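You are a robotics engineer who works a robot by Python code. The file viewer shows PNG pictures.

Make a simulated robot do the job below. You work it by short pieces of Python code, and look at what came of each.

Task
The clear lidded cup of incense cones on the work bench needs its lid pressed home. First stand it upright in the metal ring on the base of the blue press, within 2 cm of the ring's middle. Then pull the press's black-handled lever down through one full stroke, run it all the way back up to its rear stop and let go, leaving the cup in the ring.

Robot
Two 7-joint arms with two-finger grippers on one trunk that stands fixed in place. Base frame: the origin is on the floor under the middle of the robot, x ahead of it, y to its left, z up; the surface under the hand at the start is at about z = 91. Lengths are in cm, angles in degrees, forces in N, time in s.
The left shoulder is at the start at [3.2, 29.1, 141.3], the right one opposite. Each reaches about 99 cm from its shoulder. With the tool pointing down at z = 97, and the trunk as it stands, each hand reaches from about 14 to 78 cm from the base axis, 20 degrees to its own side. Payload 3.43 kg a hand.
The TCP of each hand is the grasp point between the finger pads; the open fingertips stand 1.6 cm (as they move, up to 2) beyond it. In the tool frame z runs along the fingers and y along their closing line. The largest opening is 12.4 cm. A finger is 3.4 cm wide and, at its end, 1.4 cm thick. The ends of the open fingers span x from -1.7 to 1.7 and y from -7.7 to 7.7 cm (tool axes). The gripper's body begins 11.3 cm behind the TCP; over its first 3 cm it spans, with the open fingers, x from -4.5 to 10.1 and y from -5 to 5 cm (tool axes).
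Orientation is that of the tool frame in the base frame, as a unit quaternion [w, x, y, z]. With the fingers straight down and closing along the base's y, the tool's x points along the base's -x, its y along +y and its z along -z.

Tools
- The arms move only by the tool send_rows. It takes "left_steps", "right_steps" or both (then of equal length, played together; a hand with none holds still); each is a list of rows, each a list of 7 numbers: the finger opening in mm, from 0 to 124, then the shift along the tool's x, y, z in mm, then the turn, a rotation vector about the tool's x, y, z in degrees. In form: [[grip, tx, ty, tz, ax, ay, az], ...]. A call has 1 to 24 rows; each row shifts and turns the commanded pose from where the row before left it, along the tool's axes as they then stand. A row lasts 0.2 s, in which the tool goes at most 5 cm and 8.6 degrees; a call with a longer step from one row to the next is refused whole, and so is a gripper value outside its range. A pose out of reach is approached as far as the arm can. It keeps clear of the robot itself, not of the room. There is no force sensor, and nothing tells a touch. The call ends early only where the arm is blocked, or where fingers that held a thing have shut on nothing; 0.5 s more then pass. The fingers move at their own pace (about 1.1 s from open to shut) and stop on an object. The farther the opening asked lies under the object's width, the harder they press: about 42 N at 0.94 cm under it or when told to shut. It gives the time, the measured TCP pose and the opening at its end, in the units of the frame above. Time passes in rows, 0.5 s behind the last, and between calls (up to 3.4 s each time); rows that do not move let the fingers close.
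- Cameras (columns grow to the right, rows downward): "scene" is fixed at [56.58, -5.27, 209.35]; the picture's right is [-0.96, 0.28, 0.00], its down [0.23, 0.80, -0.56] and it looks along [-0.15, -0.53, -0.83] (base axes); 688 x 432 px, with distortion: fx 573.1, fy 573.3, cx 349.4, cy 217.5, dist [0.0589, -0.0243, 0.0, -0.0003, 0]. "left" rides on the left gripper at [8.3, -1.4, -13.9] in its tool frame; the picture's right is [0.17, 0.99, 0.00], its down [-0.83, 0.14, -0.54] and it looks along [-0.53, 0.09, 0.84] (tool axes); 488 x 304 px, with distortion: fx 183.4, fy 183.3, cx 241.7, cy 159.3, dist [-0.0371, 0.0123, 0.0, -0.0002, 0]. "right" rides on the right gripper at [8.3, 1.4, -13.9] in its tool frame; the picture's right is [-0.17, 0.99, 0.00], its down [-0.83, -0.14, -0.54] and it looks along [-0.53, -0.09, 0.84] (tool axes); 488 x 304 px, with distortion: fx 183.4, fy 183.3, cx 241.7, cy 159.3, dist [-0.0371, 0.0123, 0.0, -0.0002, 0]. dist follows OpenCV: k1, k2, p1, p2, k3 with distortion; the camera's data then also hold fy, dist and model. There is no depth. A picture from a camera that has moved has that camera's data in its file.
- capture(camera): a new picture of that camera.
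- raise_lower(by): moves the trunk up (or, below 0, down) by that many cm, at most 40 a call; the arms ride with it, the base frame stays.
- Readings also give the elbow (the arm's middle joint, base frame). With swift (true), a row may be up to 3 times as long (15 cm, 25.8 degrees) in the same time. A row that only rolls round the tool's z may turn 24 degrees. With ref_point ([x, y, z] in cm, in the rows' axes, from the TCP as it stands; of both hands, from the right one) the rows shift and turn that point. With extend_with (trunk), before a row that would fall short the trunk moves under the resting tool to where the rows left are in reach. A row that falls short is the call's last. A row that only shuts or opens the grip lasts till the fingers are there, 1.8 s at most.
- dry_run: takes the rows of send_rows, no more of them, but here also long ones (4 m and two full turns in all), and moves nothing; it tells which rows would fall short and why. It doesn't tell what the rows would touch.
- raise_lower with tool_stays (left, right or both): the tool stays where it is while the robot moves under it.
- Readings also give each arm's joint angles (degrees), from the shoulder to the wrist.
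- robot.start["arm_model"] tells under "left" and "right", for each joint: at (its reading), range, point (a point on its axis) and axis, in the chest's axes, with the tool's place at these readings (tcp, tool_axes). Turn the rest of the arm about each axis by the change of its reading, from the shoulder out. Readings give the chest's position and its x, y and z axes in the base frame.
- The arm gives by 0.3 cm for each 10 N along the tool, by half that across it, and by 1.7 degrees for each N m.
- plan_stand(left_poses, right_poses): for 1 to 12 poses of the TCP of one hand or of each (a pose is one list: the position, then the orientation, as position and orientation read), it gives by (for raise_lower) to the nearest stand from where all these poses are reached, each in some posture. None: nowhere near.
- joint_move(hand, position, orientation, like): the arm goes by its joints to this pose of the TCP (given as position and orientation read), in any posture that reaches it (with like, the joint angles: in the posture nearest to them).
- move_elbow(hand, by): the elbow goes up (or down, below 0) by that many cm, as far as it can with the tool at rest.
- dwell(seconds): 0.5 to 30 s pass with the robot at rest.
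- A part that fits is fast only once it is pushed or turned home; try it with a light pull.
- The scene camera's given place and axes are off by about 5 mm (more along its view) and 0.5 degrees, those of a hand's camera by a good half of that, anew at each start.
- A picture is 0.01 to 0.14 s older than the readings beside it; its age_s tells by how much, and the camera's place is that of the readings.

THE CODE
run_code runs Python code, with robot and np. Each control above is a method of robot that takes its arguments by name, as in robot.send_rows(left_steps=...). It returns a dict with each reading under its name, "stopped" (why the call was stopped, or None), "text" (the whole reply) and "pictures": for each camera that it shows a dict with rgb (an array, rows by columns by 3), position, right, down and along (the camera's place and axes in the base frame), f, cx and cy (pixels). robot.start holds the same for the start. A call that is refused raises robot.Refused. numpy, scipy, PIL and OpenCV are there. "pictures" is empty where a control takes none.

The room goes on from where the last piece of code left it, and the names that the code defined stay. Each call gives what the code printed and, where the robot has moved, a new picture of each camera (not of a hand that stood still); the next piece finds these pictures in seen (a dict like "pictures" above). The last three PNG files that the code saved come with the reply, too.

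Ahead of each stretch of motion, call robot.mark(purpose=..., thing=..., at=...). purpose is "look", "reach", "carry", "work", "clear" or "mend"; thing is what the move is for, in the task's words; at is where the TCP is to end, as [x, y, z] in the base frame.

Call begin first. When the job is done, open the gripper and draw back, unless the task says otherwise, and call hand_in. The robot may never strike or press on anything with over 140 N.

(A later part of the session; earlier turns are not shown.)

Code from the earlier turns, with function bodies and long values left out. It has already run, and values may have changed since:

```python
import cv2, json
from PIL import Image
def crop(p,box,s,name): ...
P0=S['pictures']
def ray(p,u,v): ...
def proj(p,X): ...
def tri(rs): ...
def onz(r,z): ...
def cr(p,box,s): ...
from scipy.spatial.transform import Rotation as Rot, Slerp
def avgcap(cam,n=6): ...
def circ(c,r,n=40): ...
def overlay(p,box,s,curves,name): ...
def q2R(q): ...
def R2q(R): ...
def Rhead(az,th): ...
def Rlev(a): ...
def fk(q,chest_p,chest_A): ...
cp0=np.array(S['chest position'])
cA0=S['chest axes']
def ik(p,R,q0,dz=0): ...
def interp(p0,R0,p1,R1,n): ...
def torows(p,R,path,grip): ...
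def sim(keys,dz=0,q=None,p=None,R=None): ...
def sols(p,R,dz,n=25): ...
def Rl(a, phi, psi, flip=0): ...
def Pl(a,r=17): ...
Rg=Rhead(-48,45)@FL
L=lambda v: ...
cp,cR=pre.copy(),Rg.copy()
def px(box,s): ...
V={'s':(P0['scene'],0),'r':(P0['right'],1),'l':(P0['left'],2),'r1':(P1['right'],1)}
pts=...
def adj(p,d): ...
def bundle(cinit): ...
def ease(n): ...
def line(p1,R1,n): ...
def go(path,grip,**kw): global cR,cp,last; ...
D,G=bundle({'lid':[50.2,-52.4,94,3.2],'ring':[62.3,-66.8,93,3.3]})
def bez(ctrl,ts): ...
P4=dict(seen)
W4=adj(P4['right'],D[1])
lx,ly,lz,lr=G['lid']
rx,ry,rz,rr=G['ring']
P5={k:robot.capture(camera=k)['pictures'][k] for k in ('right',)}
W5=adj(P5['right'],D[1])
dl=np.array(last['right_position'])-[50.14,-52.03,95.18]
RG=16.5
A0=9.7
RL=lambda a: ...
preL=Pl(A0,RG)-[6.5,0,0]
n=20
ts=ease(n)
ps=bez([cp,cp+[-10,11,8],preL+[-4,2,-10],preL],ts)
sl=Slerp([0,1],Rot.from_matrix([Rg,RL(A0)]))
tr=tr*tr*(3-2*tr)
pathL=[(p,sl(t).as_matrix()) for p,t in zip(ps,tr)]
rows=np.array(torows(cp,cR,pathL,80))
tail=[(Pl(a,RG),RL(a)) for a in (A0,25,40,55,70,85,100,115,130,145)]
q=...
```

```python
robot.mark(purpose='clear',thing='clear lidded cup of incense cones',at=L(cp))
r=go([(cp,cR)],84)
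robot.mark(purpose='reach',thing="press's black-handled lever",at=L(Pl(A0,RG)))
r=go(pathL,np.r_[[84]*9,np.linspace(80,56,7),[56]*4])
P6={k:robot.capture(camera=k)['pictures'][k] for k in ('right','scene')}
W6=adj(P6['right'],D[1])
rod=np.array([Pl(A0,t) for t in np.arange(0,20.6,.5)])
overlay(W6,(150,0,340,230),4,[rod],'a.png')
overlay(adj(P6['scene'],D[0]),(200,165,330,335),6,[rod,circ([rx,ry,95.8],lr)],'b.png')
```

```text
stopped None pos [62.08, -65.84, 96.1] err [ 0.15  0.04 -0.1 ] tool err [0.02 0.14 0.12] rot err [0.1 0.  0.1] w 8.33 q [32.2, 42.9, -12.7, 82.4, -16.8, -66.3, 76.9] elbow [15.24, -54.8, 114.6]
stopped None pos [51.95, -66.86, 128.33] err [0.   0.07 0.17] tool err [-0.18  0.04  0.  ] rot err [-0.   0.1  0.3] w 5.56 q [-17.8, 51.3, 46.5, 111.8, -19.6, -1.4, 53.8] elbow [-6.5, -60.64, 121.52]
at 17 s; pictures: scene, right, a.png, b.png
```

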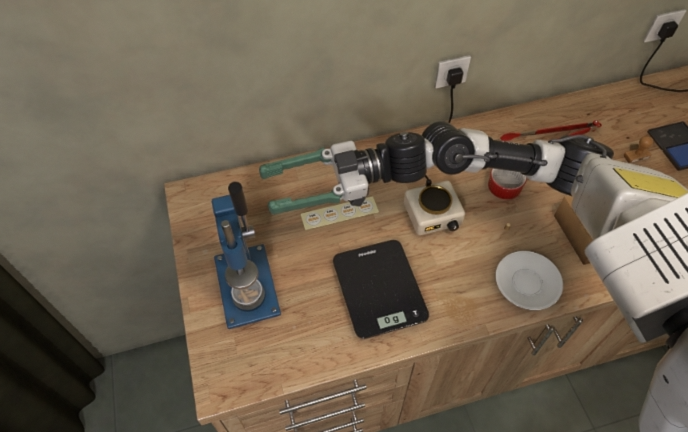

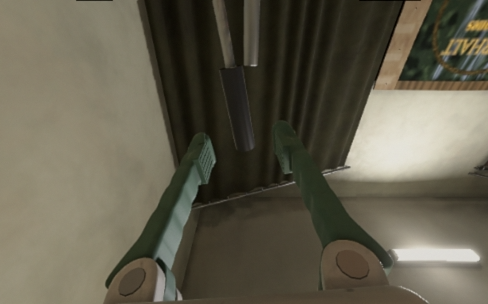

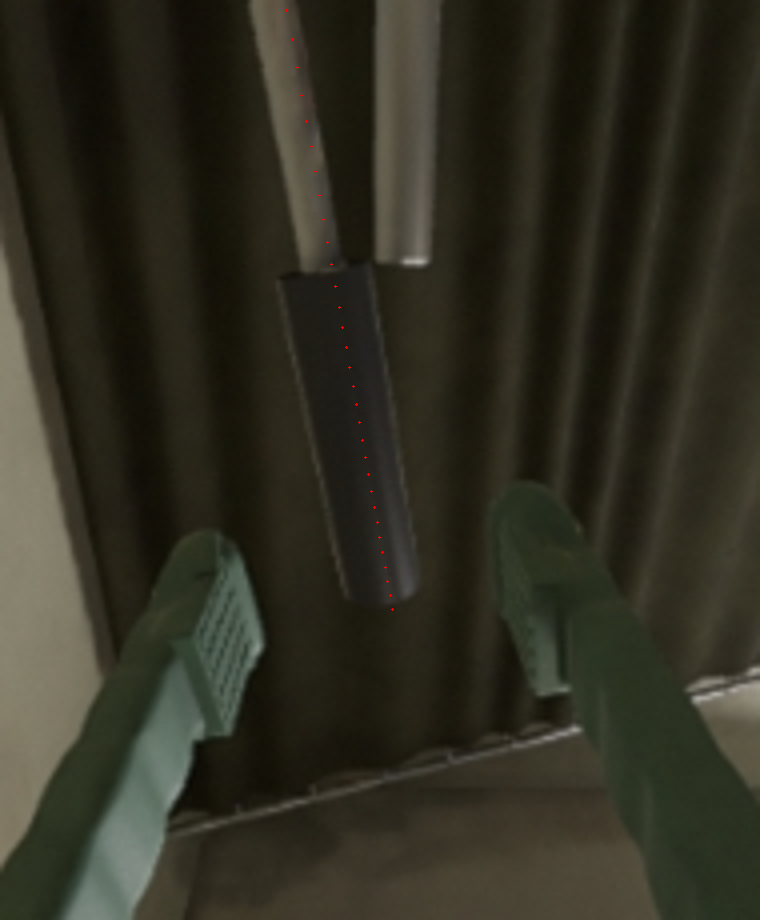

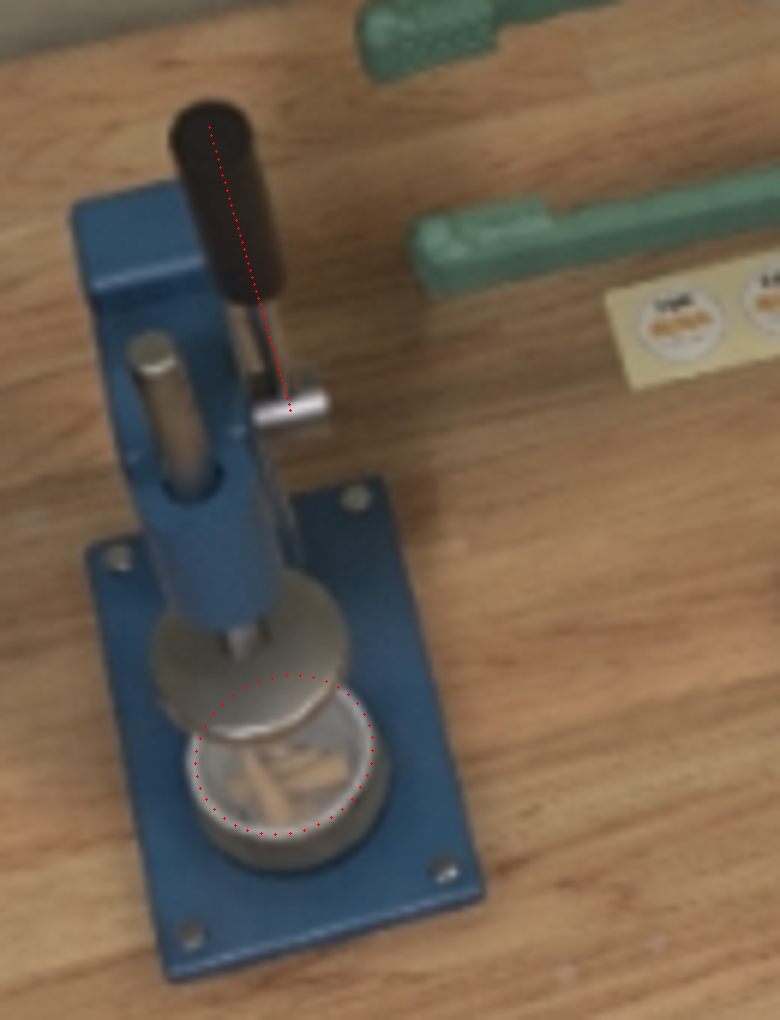

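```python
f4=px((130,0),4);f6=px((150,0),4)
V['r4']=(P4['right'],1);V['r6']=(P6['right'],1)
pts['b1'].append(('r4',f4(324,156)));pts['b2'].append(('r4',f4(710,333)));pts['b3'].append(('r4',f4(104,541)));pts['platen'].append(('r4',f4(473,872)))
pts['htop'].append(('r6',f6(381,586)));pts['hbot'].append(('r6',f6(325,269)));pts['ramtop'].append(('r6',f6(403,262)))
D,G=bundle({'lid':[50.2,-52.4,94,3.2],'ring':[62.3,-66.8,93,3.3]})
W6=adj(P6['right'],D[1])
xl=(G['htop'][0]+G['hbot'][0])/2
def onx(r,x): o,d=r;return o+d*(x-o[0])/d[0]
Q=np.array([onx(ray(W6,*f6(*p)),xl) for p in [(274,5),(297,135),(320,262),(352,425),(381,586)]])
print(Q.round(2));k=np.polyfit(Q[:,2],Q[:,1],1);print(np.degrees(np.arctan(k[0])),np.polyval(k,G['hub'][2]))
print('dia',np.linalg.norm(onx(ray(W6,*f6(279,280)),xl)-onx(ray(W6,*f6(372,265)),xl)))
```

```text
rms 0.66
[[ 0.13 -0.13 -0.68 -0.14  0.26  0.04]
 [-0.13  0.35  0.28  0.1   0.25  0.02]
 [ 0.08 -0.   -0.06  0.04  0.12 -0.12]]
b1 [ 57.2  -61.12  92.62] [0.12 0.19 0.21]
b2 [ 66.58 -61.08  92.67] [0.14 0.17 0.18]
b3 [ 57.32 -77.78  92.49] [0.12 0.26 0.17]
platen [ 61.83 -65.78 103.51] [0.12 0.18 0.15]
ramtop [ 61.97 -65.92 122.48] [0.14 0.16 0.14]
htop [ 58.65 -66.53 131.43] [0.13 0.16 0.17]
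hbot [ 58.56 -68.05 122.36] [0.14 0.15 0.14]
hub [ 57.2  -69.71 111.95] [0.12 0.19 0.15]
corner [ 76.42 -42.54  91.35] [0.3  0.17 0.21]
lid [ 50.03 -51.93  94.75   3.22] [0.12 0.16 0.15 0.02]
ring [ 61.85 -65.73  93.33   3.09] [0.11 0.19 0.16 0.04]
[[ 58.6  -69.   117.18]
 [ 58.6  -68.61 119.54]
 [ 58.6  -68.17 122.2 ]
 [ 58.6  -67.41 126.3 ]
 [ 58.6  -66.55 131.38]]
9.846517338199874 -69.92201802626352
dia 2.3705246424800737
at 17 s; pictures: none, as the robot has not moved
```

```python
hub=np.array([58.55,-69.85,111.9])
robot.mark(purpose='reach',thing="press's black-handled lever",at=L(Pl(A0,RG)))
path=line(Pl(A0,RG),RL(A0),5)
r=go(path+[path[-1]],[54,50,46,44,42,12])
```

```text
stopped None pos [58.47, -67.03, 128.23] err [-0.08  0.04  0.07] tool err [-0.07  0.03 -0.08] rot err [-0.2 -0.1 -0. ] w 1.75 q [-6.4, 58.4, 32.1, 103.8, -14.3, -2.8, 53.8] elbow [-0.74, -62.73, 122.88]
at 19 s; pictures: scene, right
```

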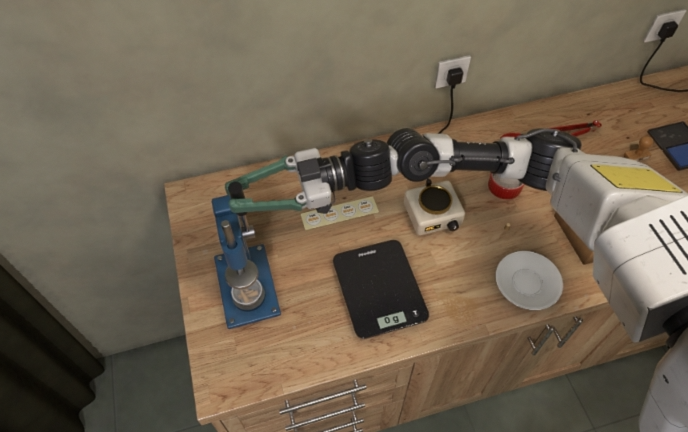

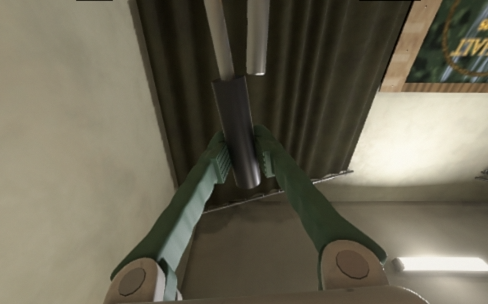

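```python
Ac=A0
def arc(a1,n,grip=8):
    global Ac
    r=go([(Pl(a,RG),RL(a)) for a in Ac+(a1-Ac)*ease(n)],grip);Ac=a1
    d=np.array(r['right_position'])-hub;print('angle',np.degrees(np.arctan2(d[1],d[2])).round(2),'radius',np.hypot(d[1],d[2]).round(2));return r
robot.mark(purpose='work',thing="press's black-handled lever",at=L(Pl(100,RG)))
r=arc(55,9)
P7={k:robot.capture(camera=k)['pictures'][k] for k in ('right','scene','left')}
rx,ry,rz,rr=G['ring']
axis=np.array([[rx,ry,z] for z in np.arange(96,123.1,1)])
overlay(adj(P7['scene'],D[0]),(200,165,330,335),6,[axis],'a.png')
overlay(adj(P7['left'],D[2]),(0,85,100,165),10,[axis],'b.png')
```

```text
stopped None pos [58.58, -56.42, 121.46] err [ 0.03 -0.09  0.1 ] tool err [ 0.02 -0.13  0.03] rot err [0.2 0.  0.1] w 1.72 q [-6.6, 56.1, 12.3, 114.0, 5.3, -12.8, 0.8] elbow [-0.95, -61.32, 120.39]
angle 54.56 radius 16.49
at 21 s; pictures: scene, right, a.png, b.png
```

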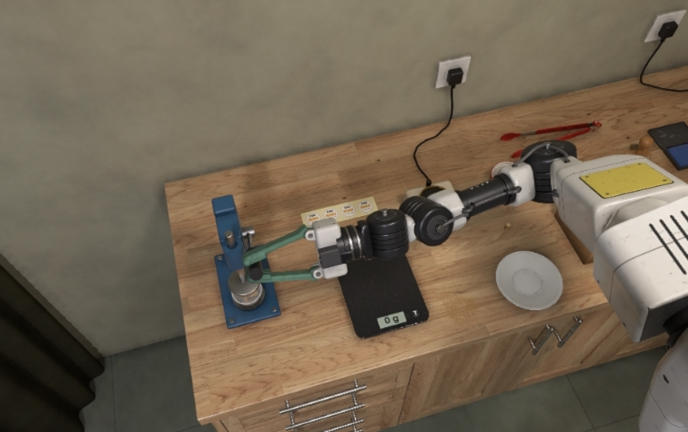

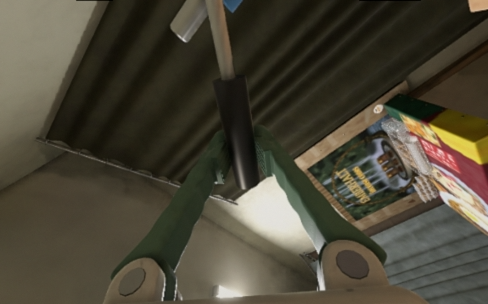

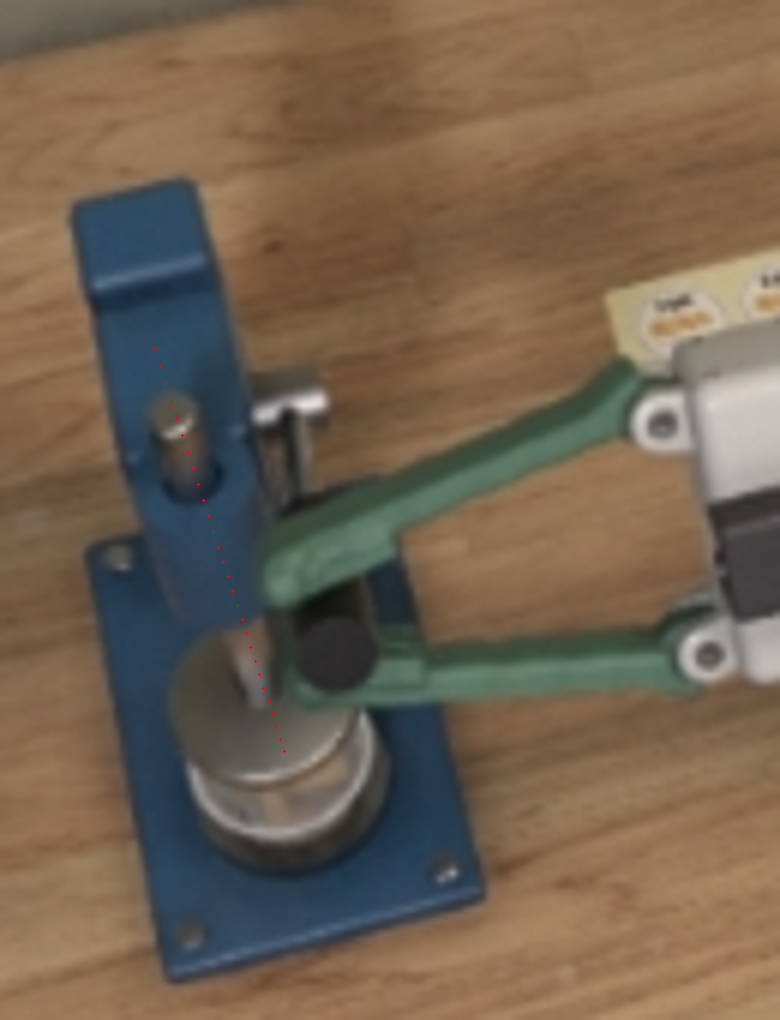

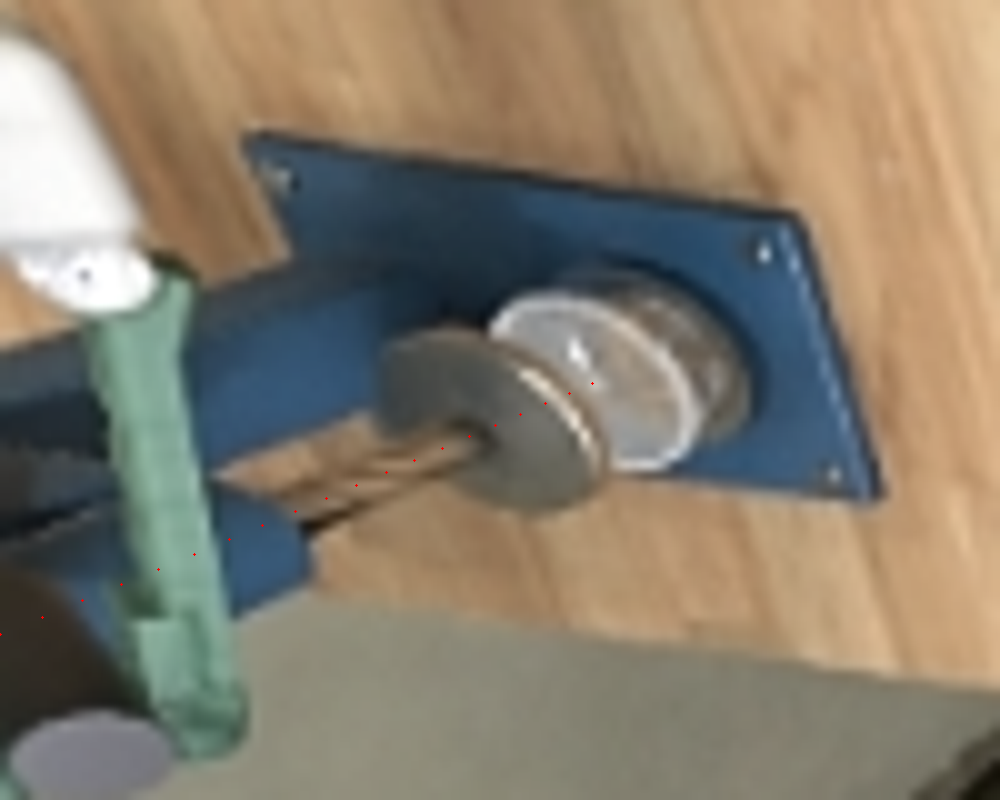

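```python
print('ram top',onx(ray(adj(P7['right'],D[1]),179.5,35),rx).round(2))
r=arc(100,10)
def look(extra=[]):
    P={k:robot.capture(camera=k)['pictures'][k] for k in ('right','scene','left')}
    overlay(adj(P['scene'],D[0]),(200,190,300,335),7,extra,'a.png')
    overlay(adj(P['left'],D[2]),(30,100,95,145),15,extra,'b.png');return P
P8=look([axis])
```

```text
ram top [ 61.85 -66.03 118.89]
stopped None pos [58.66, -53.56, 109.37] err [0.11 0.04 0.34] tool err [ 0.02 -0.34  0.11] rot err [0.3 0.  0.8] w 1.72 q [-0.8, 50.4, -7.6, 102.9, 18.9, -2.6, -52.1] elbow [-0.01, -58.53, 116.61]
angle 98.83 radius 16.49
at 24 s; pictures: scene, right, a.png, b.png
```

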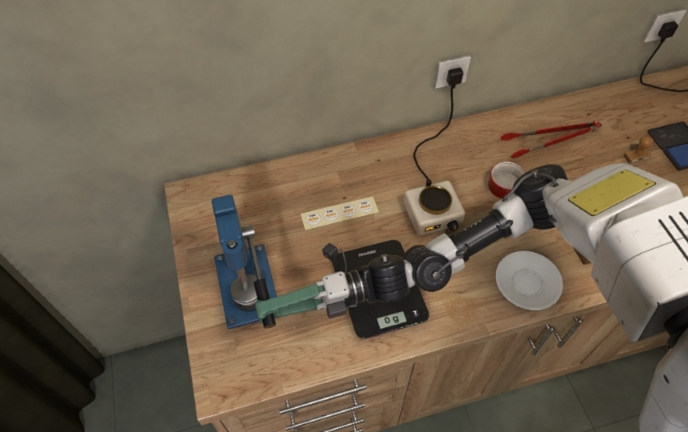

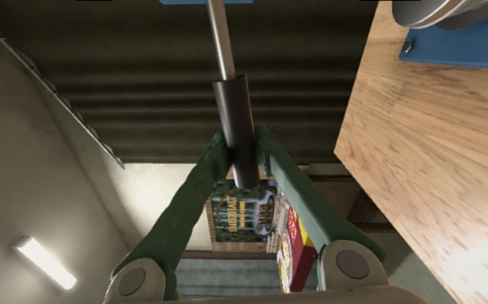

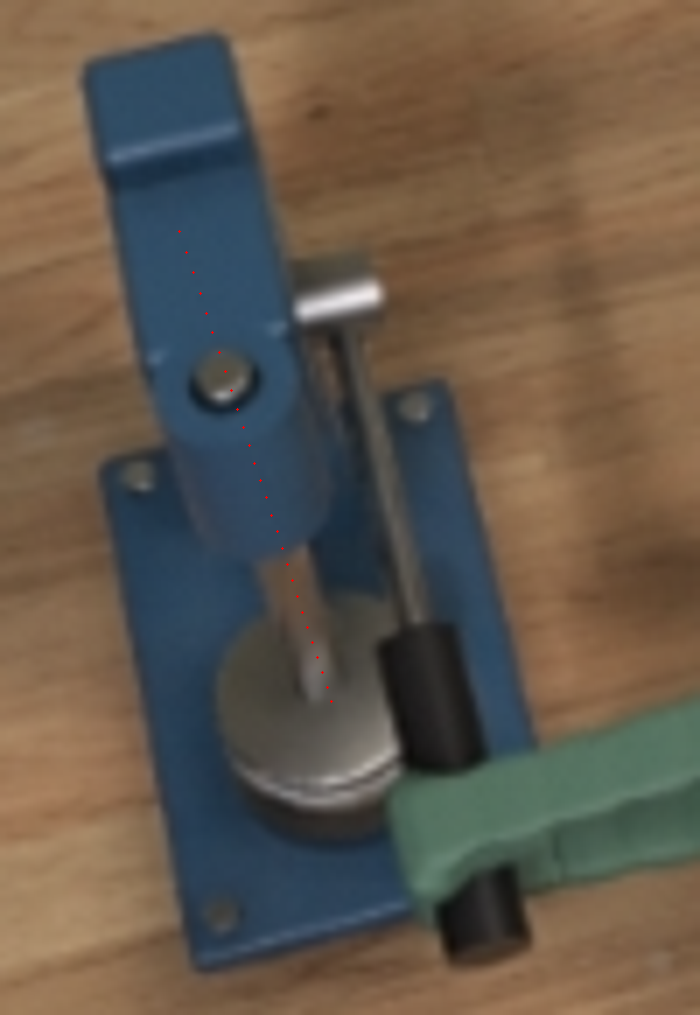

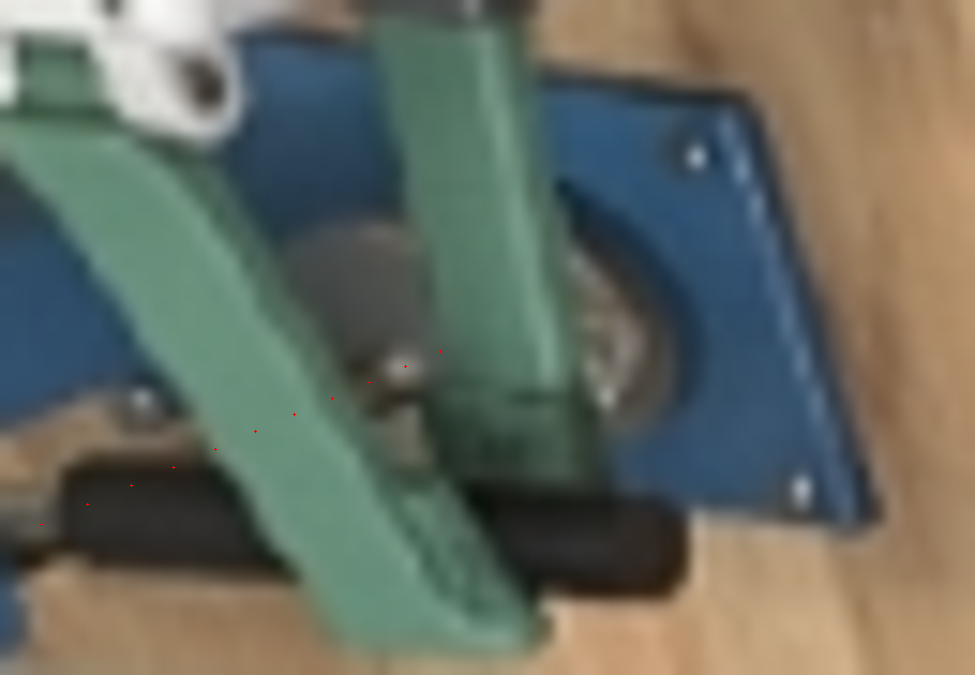

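```python
r=arc(101.5,2)
P9=look()
a=np.hstack([P8['right']['rgb'][0:70,380:488],P9['right']['rgb'][0:70,380:488]])
Image.fromarray(a).resize((216*6,420),Image.BICUBIC).save('c.png')
```

```text
stopped None pos [58.52, -53.53, 108.98] err [-0.03  0.15  0.37] tool err [-0.07 -0.39 -0.03] rot err [ 0.2 -0.1  1.5] w 1.72 q [-0.7, 50.4, -7.8, 102.5, 19.0, -2.3, -52.7] elbow [-0.01, -58.53, 116.61]
angle 100.14 radius 16.58
at 24 s; pictures: scene, a.png, b.png, c.png
```

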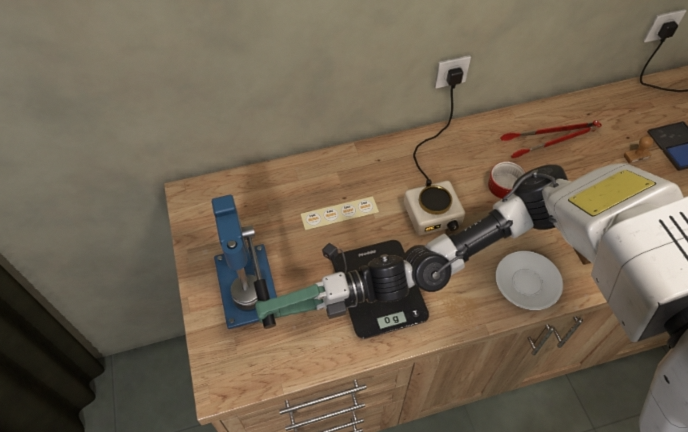

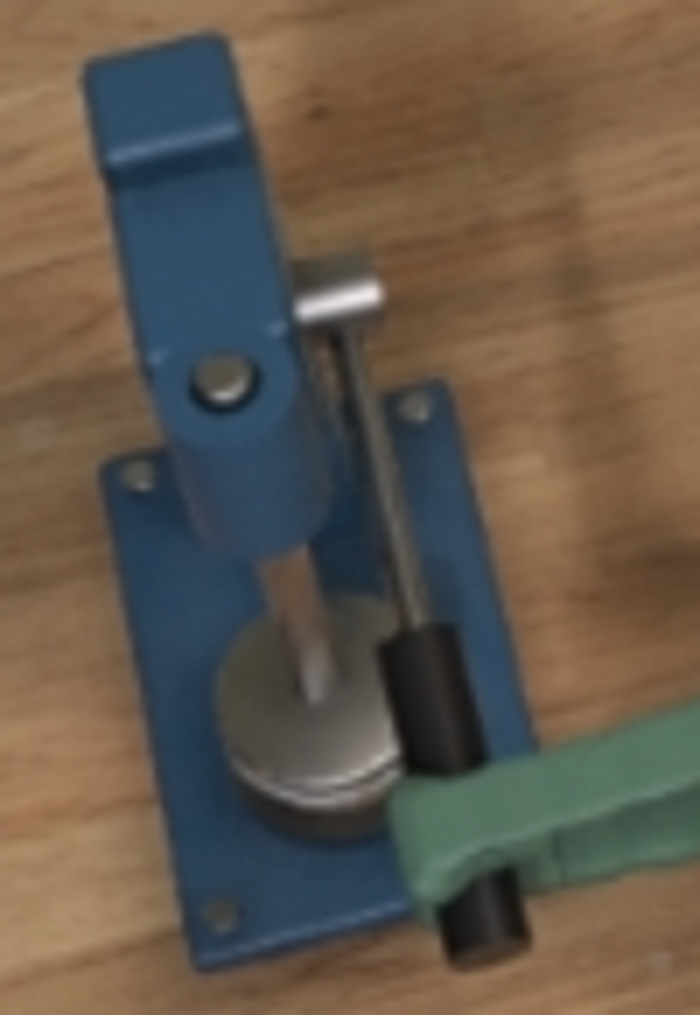

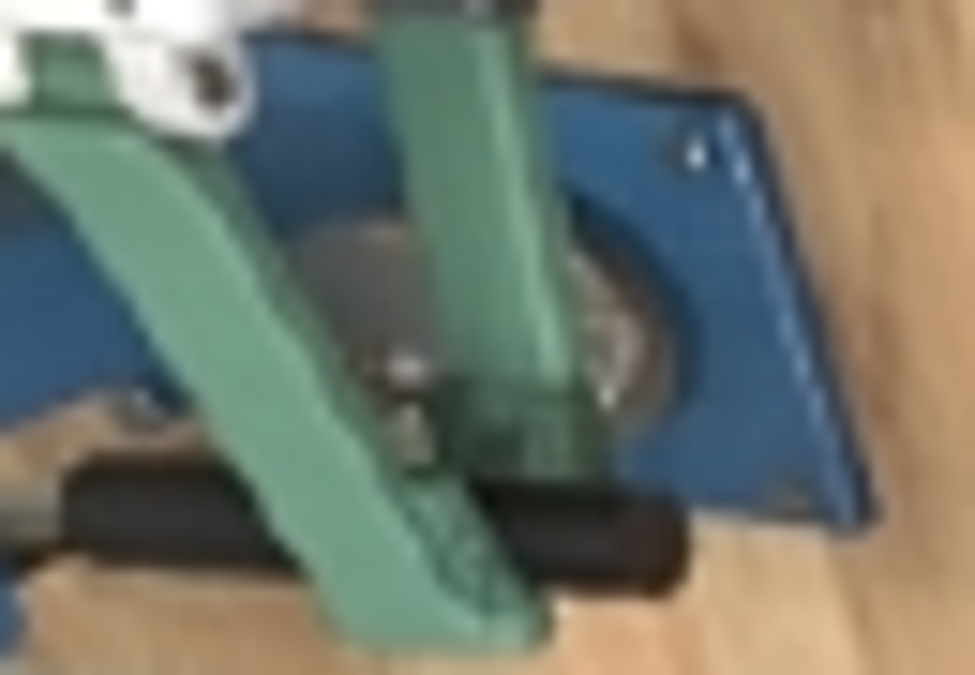

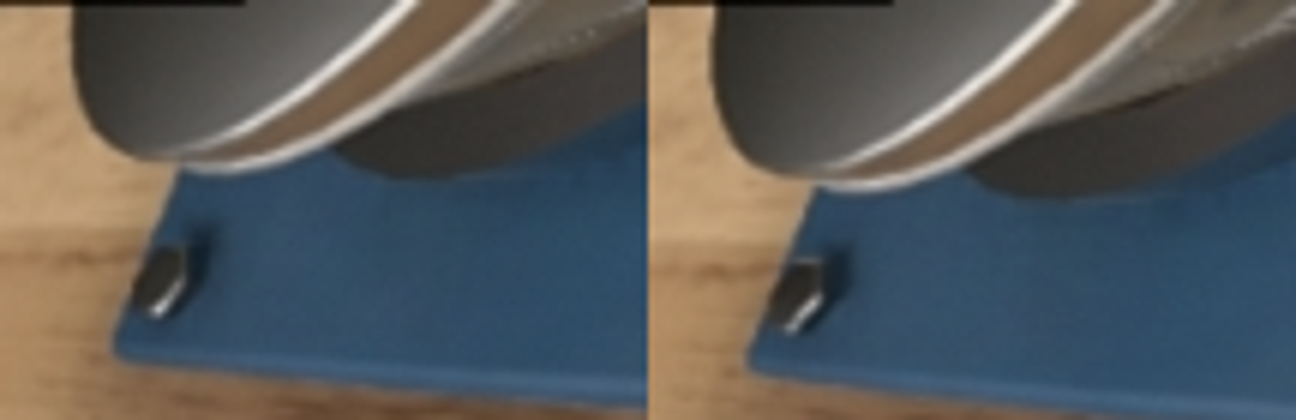

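```python
r=arc(103.5,2)
P10=look()
a=np.hstack([P['right']['rgb'][0:70,380:488] for P in (P8,P9,P10)])
Image.fromarray(a).resize((324*5,350),Image.BICUBIC).save('c.png')
def shift(A,B,box):
    f=lambda P:cv2.resize(cv2.cvtColor(P['rgb'][box[1]:box[3],box[0]:box[2]],cv2.COLOR_RGB2GRAY).astype(np.float32),None,fx=4,fy=4,interpolation=cv2.INTER_CUBIC)
    w=np.eye(2,3,dtype=np.float32);_,w=cv2.findTransformECC(f(A),f(B),w,cv2.MOTION_TRANSLATION,(3,200,1e-6),None,5);return (w[:,2]/4).round(2)
for A,B in ((P8,P9),(P9,P10)):
    print('handle end',shift(A['scene'],B['scene'],(259,320,281,333)),'ram',shift(A['scene'],B['scene'],(229,241,235,248)))
print('px per deg',np.diff(proj(adj(P8['scene'],D[0]),[Pl(99,20),Pl(100,20)]),axis=0))
```

```text
stopped None pos [58.75, -53.48, 108.98] err [0.2  0.33 0.93] tool err [-0.1  -0.98  0.2 ] rot err [0.6 0.  2.3] w 1.74 q [-0.4, 50.3, -8.2, 101.9, 19.4, -1.6, -53.8] elbow [0.03, -58.47, 116.12]
angle 100.11 radius 16.63
handle end [0.07 0.16] ram [0.24 0.14]
handle end [0.03 0.04] ram [-0.01  0.04]
px per deg [[0.14013176 0.45074311]]
at 25 s; pictures: scene, a.png, b.png, c.png
```

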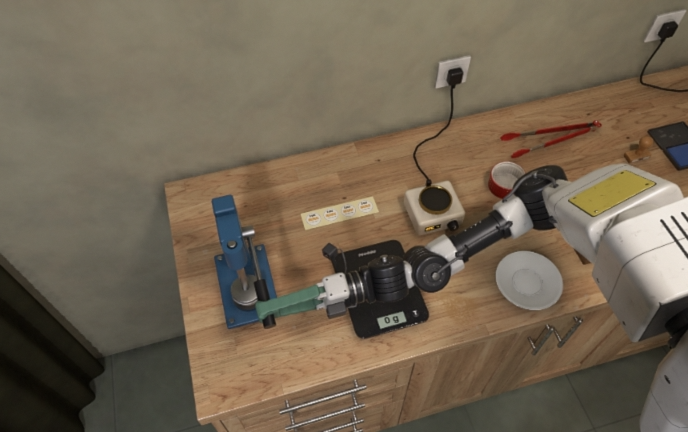

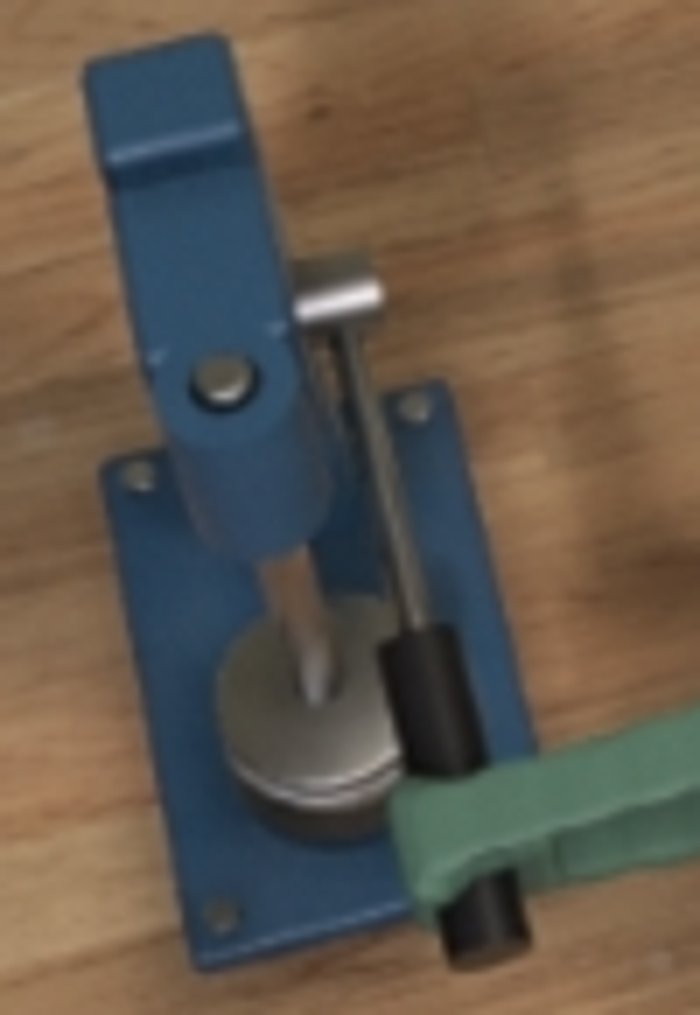

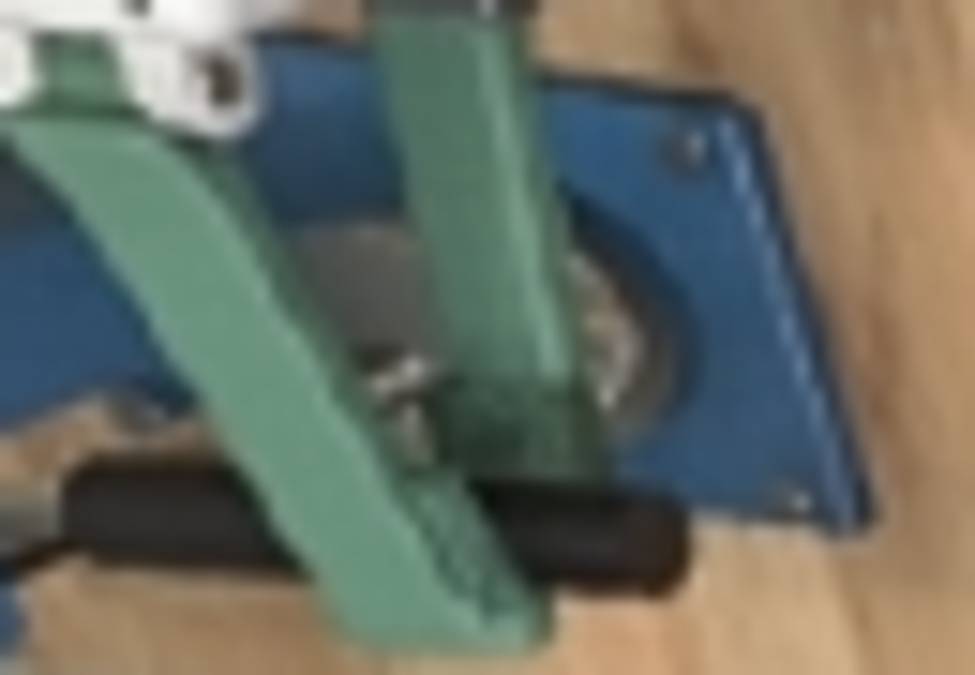

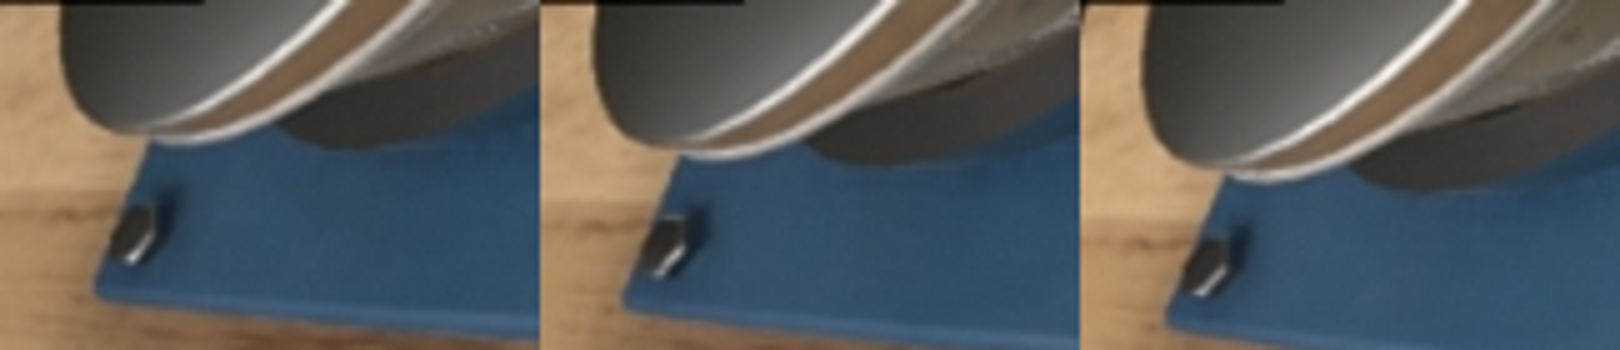

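```python
robot.mark(purpose='work',thing="press's black-handled lever",at=L(Pl(A0,RG)))
r=arc(7.9,18)
P11={k:robot.capture(camera=k)['pictures'][k] for k in ('right','scene','left')}
def levang(p):
    W=adj(p,D[1]);return W
overlay(adj(P11['scene'],D[0]),(200,165,330,335),6,[np.array([G['htop'],G['ramtop']])],'a.png')
crop(P11['left'],(30,100,95,145),15,'b.png')
print('platen shift',shift(P6['scene'],P11['scene'],(222,266,234,282)),'ram',shift(P6['scene'],P11['scene'],(220,218,231,230)))
```

```text
stopped None pos [58.7, -67.02, 128.28] err [0.15 0.56 0.04] tool err [-0.11  0.55  0.15] rot err [-0.5  0.  -1.7] w 1.72 q [-6.7, 59.0, 31.8, 103.0, -14.1, -1.7, 54.3] elbow [-1.03, -62.88, 123.37]
angle 9.8 radius 16.62
platen shift [-0.01  0.11] ram [-0.03  0.  ]
at 29 s; pictures: scene, right, a.png, b.png
```

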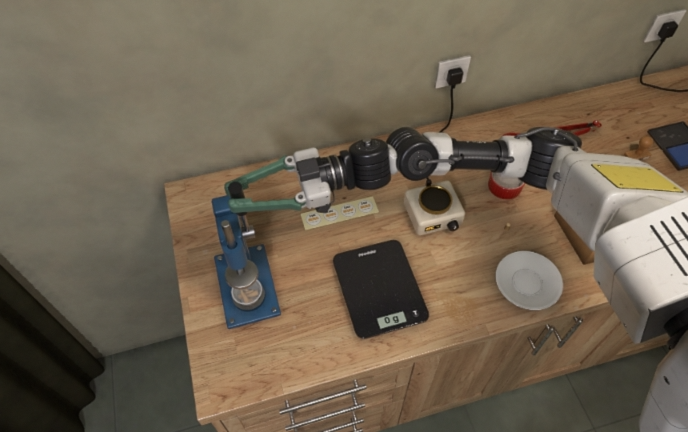

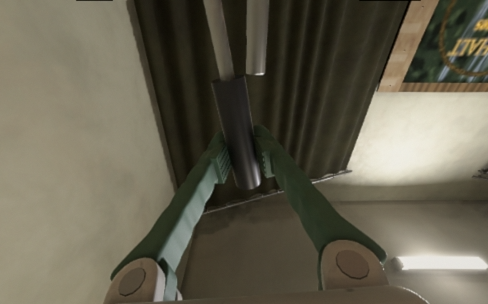

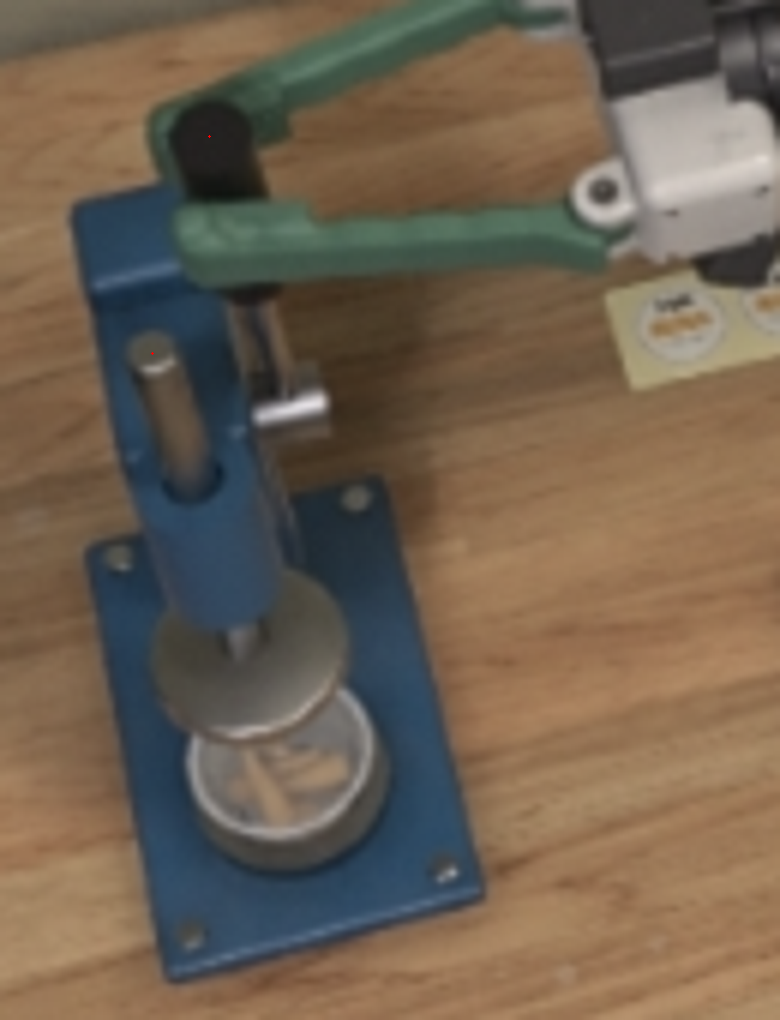

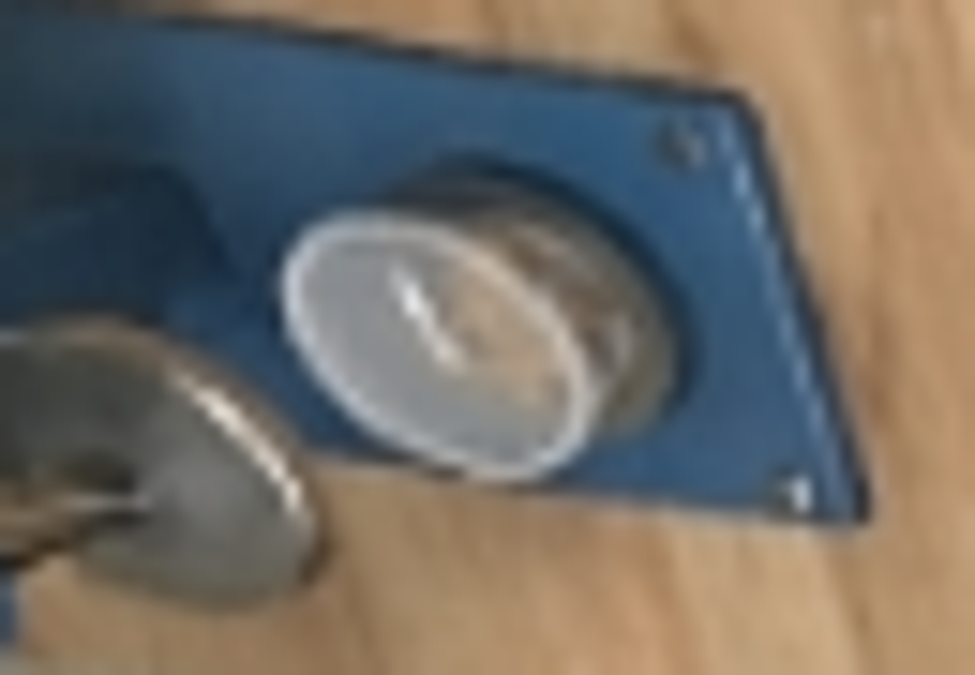

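```python
end=cp+[-14,0,0]
robot.mark(purpose='clear',thing="press's black-handled lever",at=L(end))
r=go([(cp,cR)]+line(end,cR,7),58)
P12={k:robot.capture(camera=k)['pictures'][k] for k in ('scene','left')}
print('handle shift',shift(P0['scene'],P12['scene'],(224,176,252,220)))
overlay(adj(P12['scene'],D[0]),(200,165,330,335),6,[circ([rx,ry,95.8],3.2),np.array([G['htop']])],'a.png')
overlay(adj(P12['left'],D[2]),(30,100,95,145),15,[circ([rx,ry,95.8],3.2)],'b.png')
```

```text
stopped None pos [44.68, -67.55, 128.3] err [0.13 0.03 0.06] tool err [-0.06  0.02  0.13] rot err [-0.1 -0.1 -0.3] w 5.79 q [-27.2, 43.4, 58.8, 117.0, -24.3, 4.2, 55.7] elbow [-12.75, -57.61, 120.65]
handle shift [ 0.   -0.04]
at 32 s; pictures: scene, right, a.png, b.png
```

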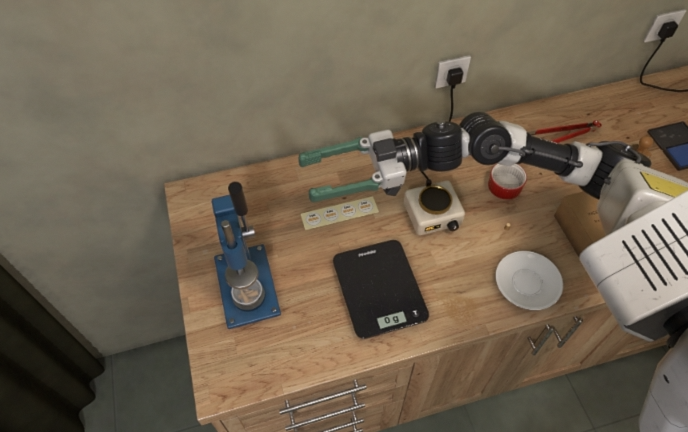

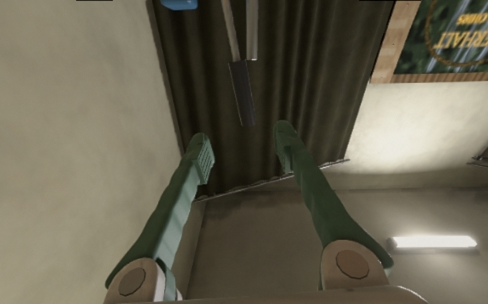

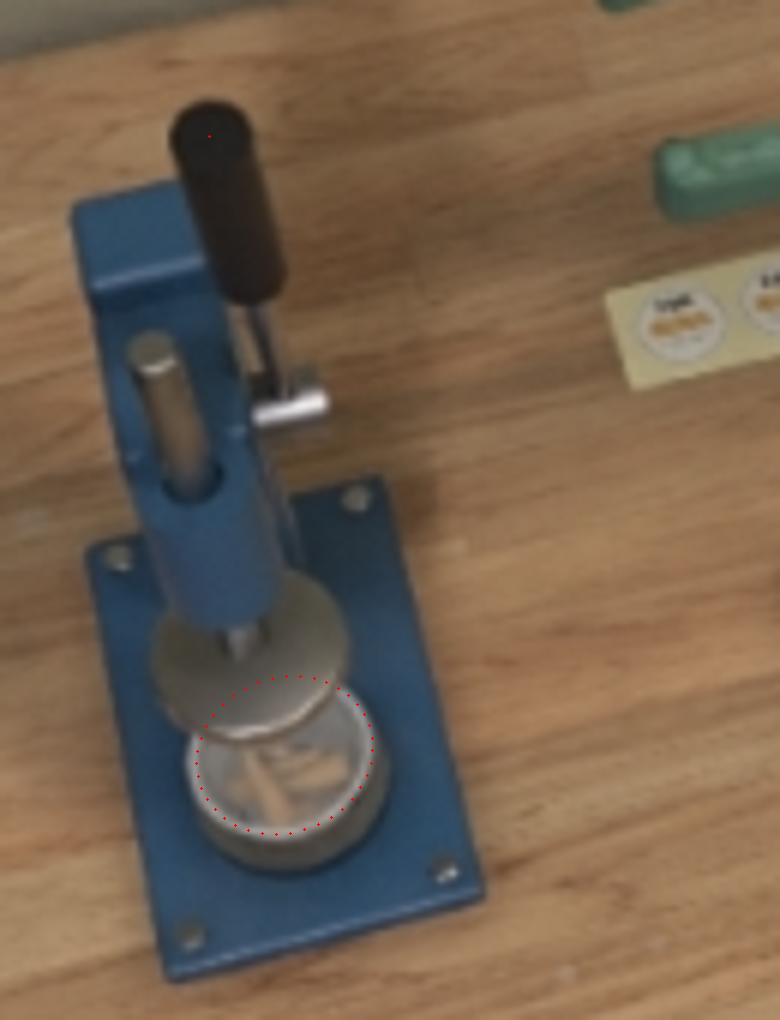

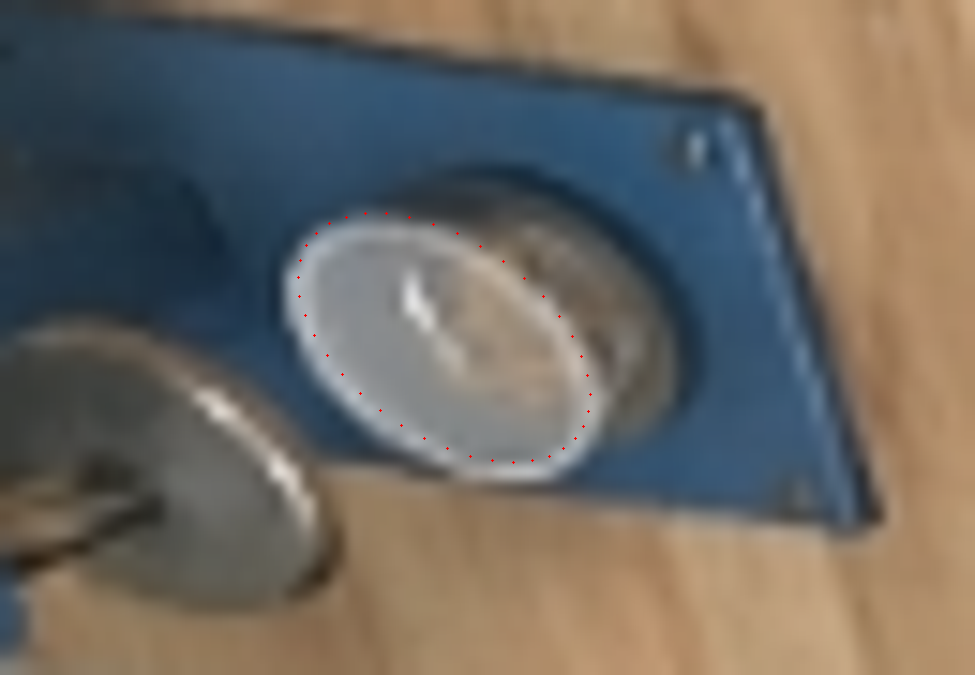

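Request:
hand_in()

```text
Handed in.
```

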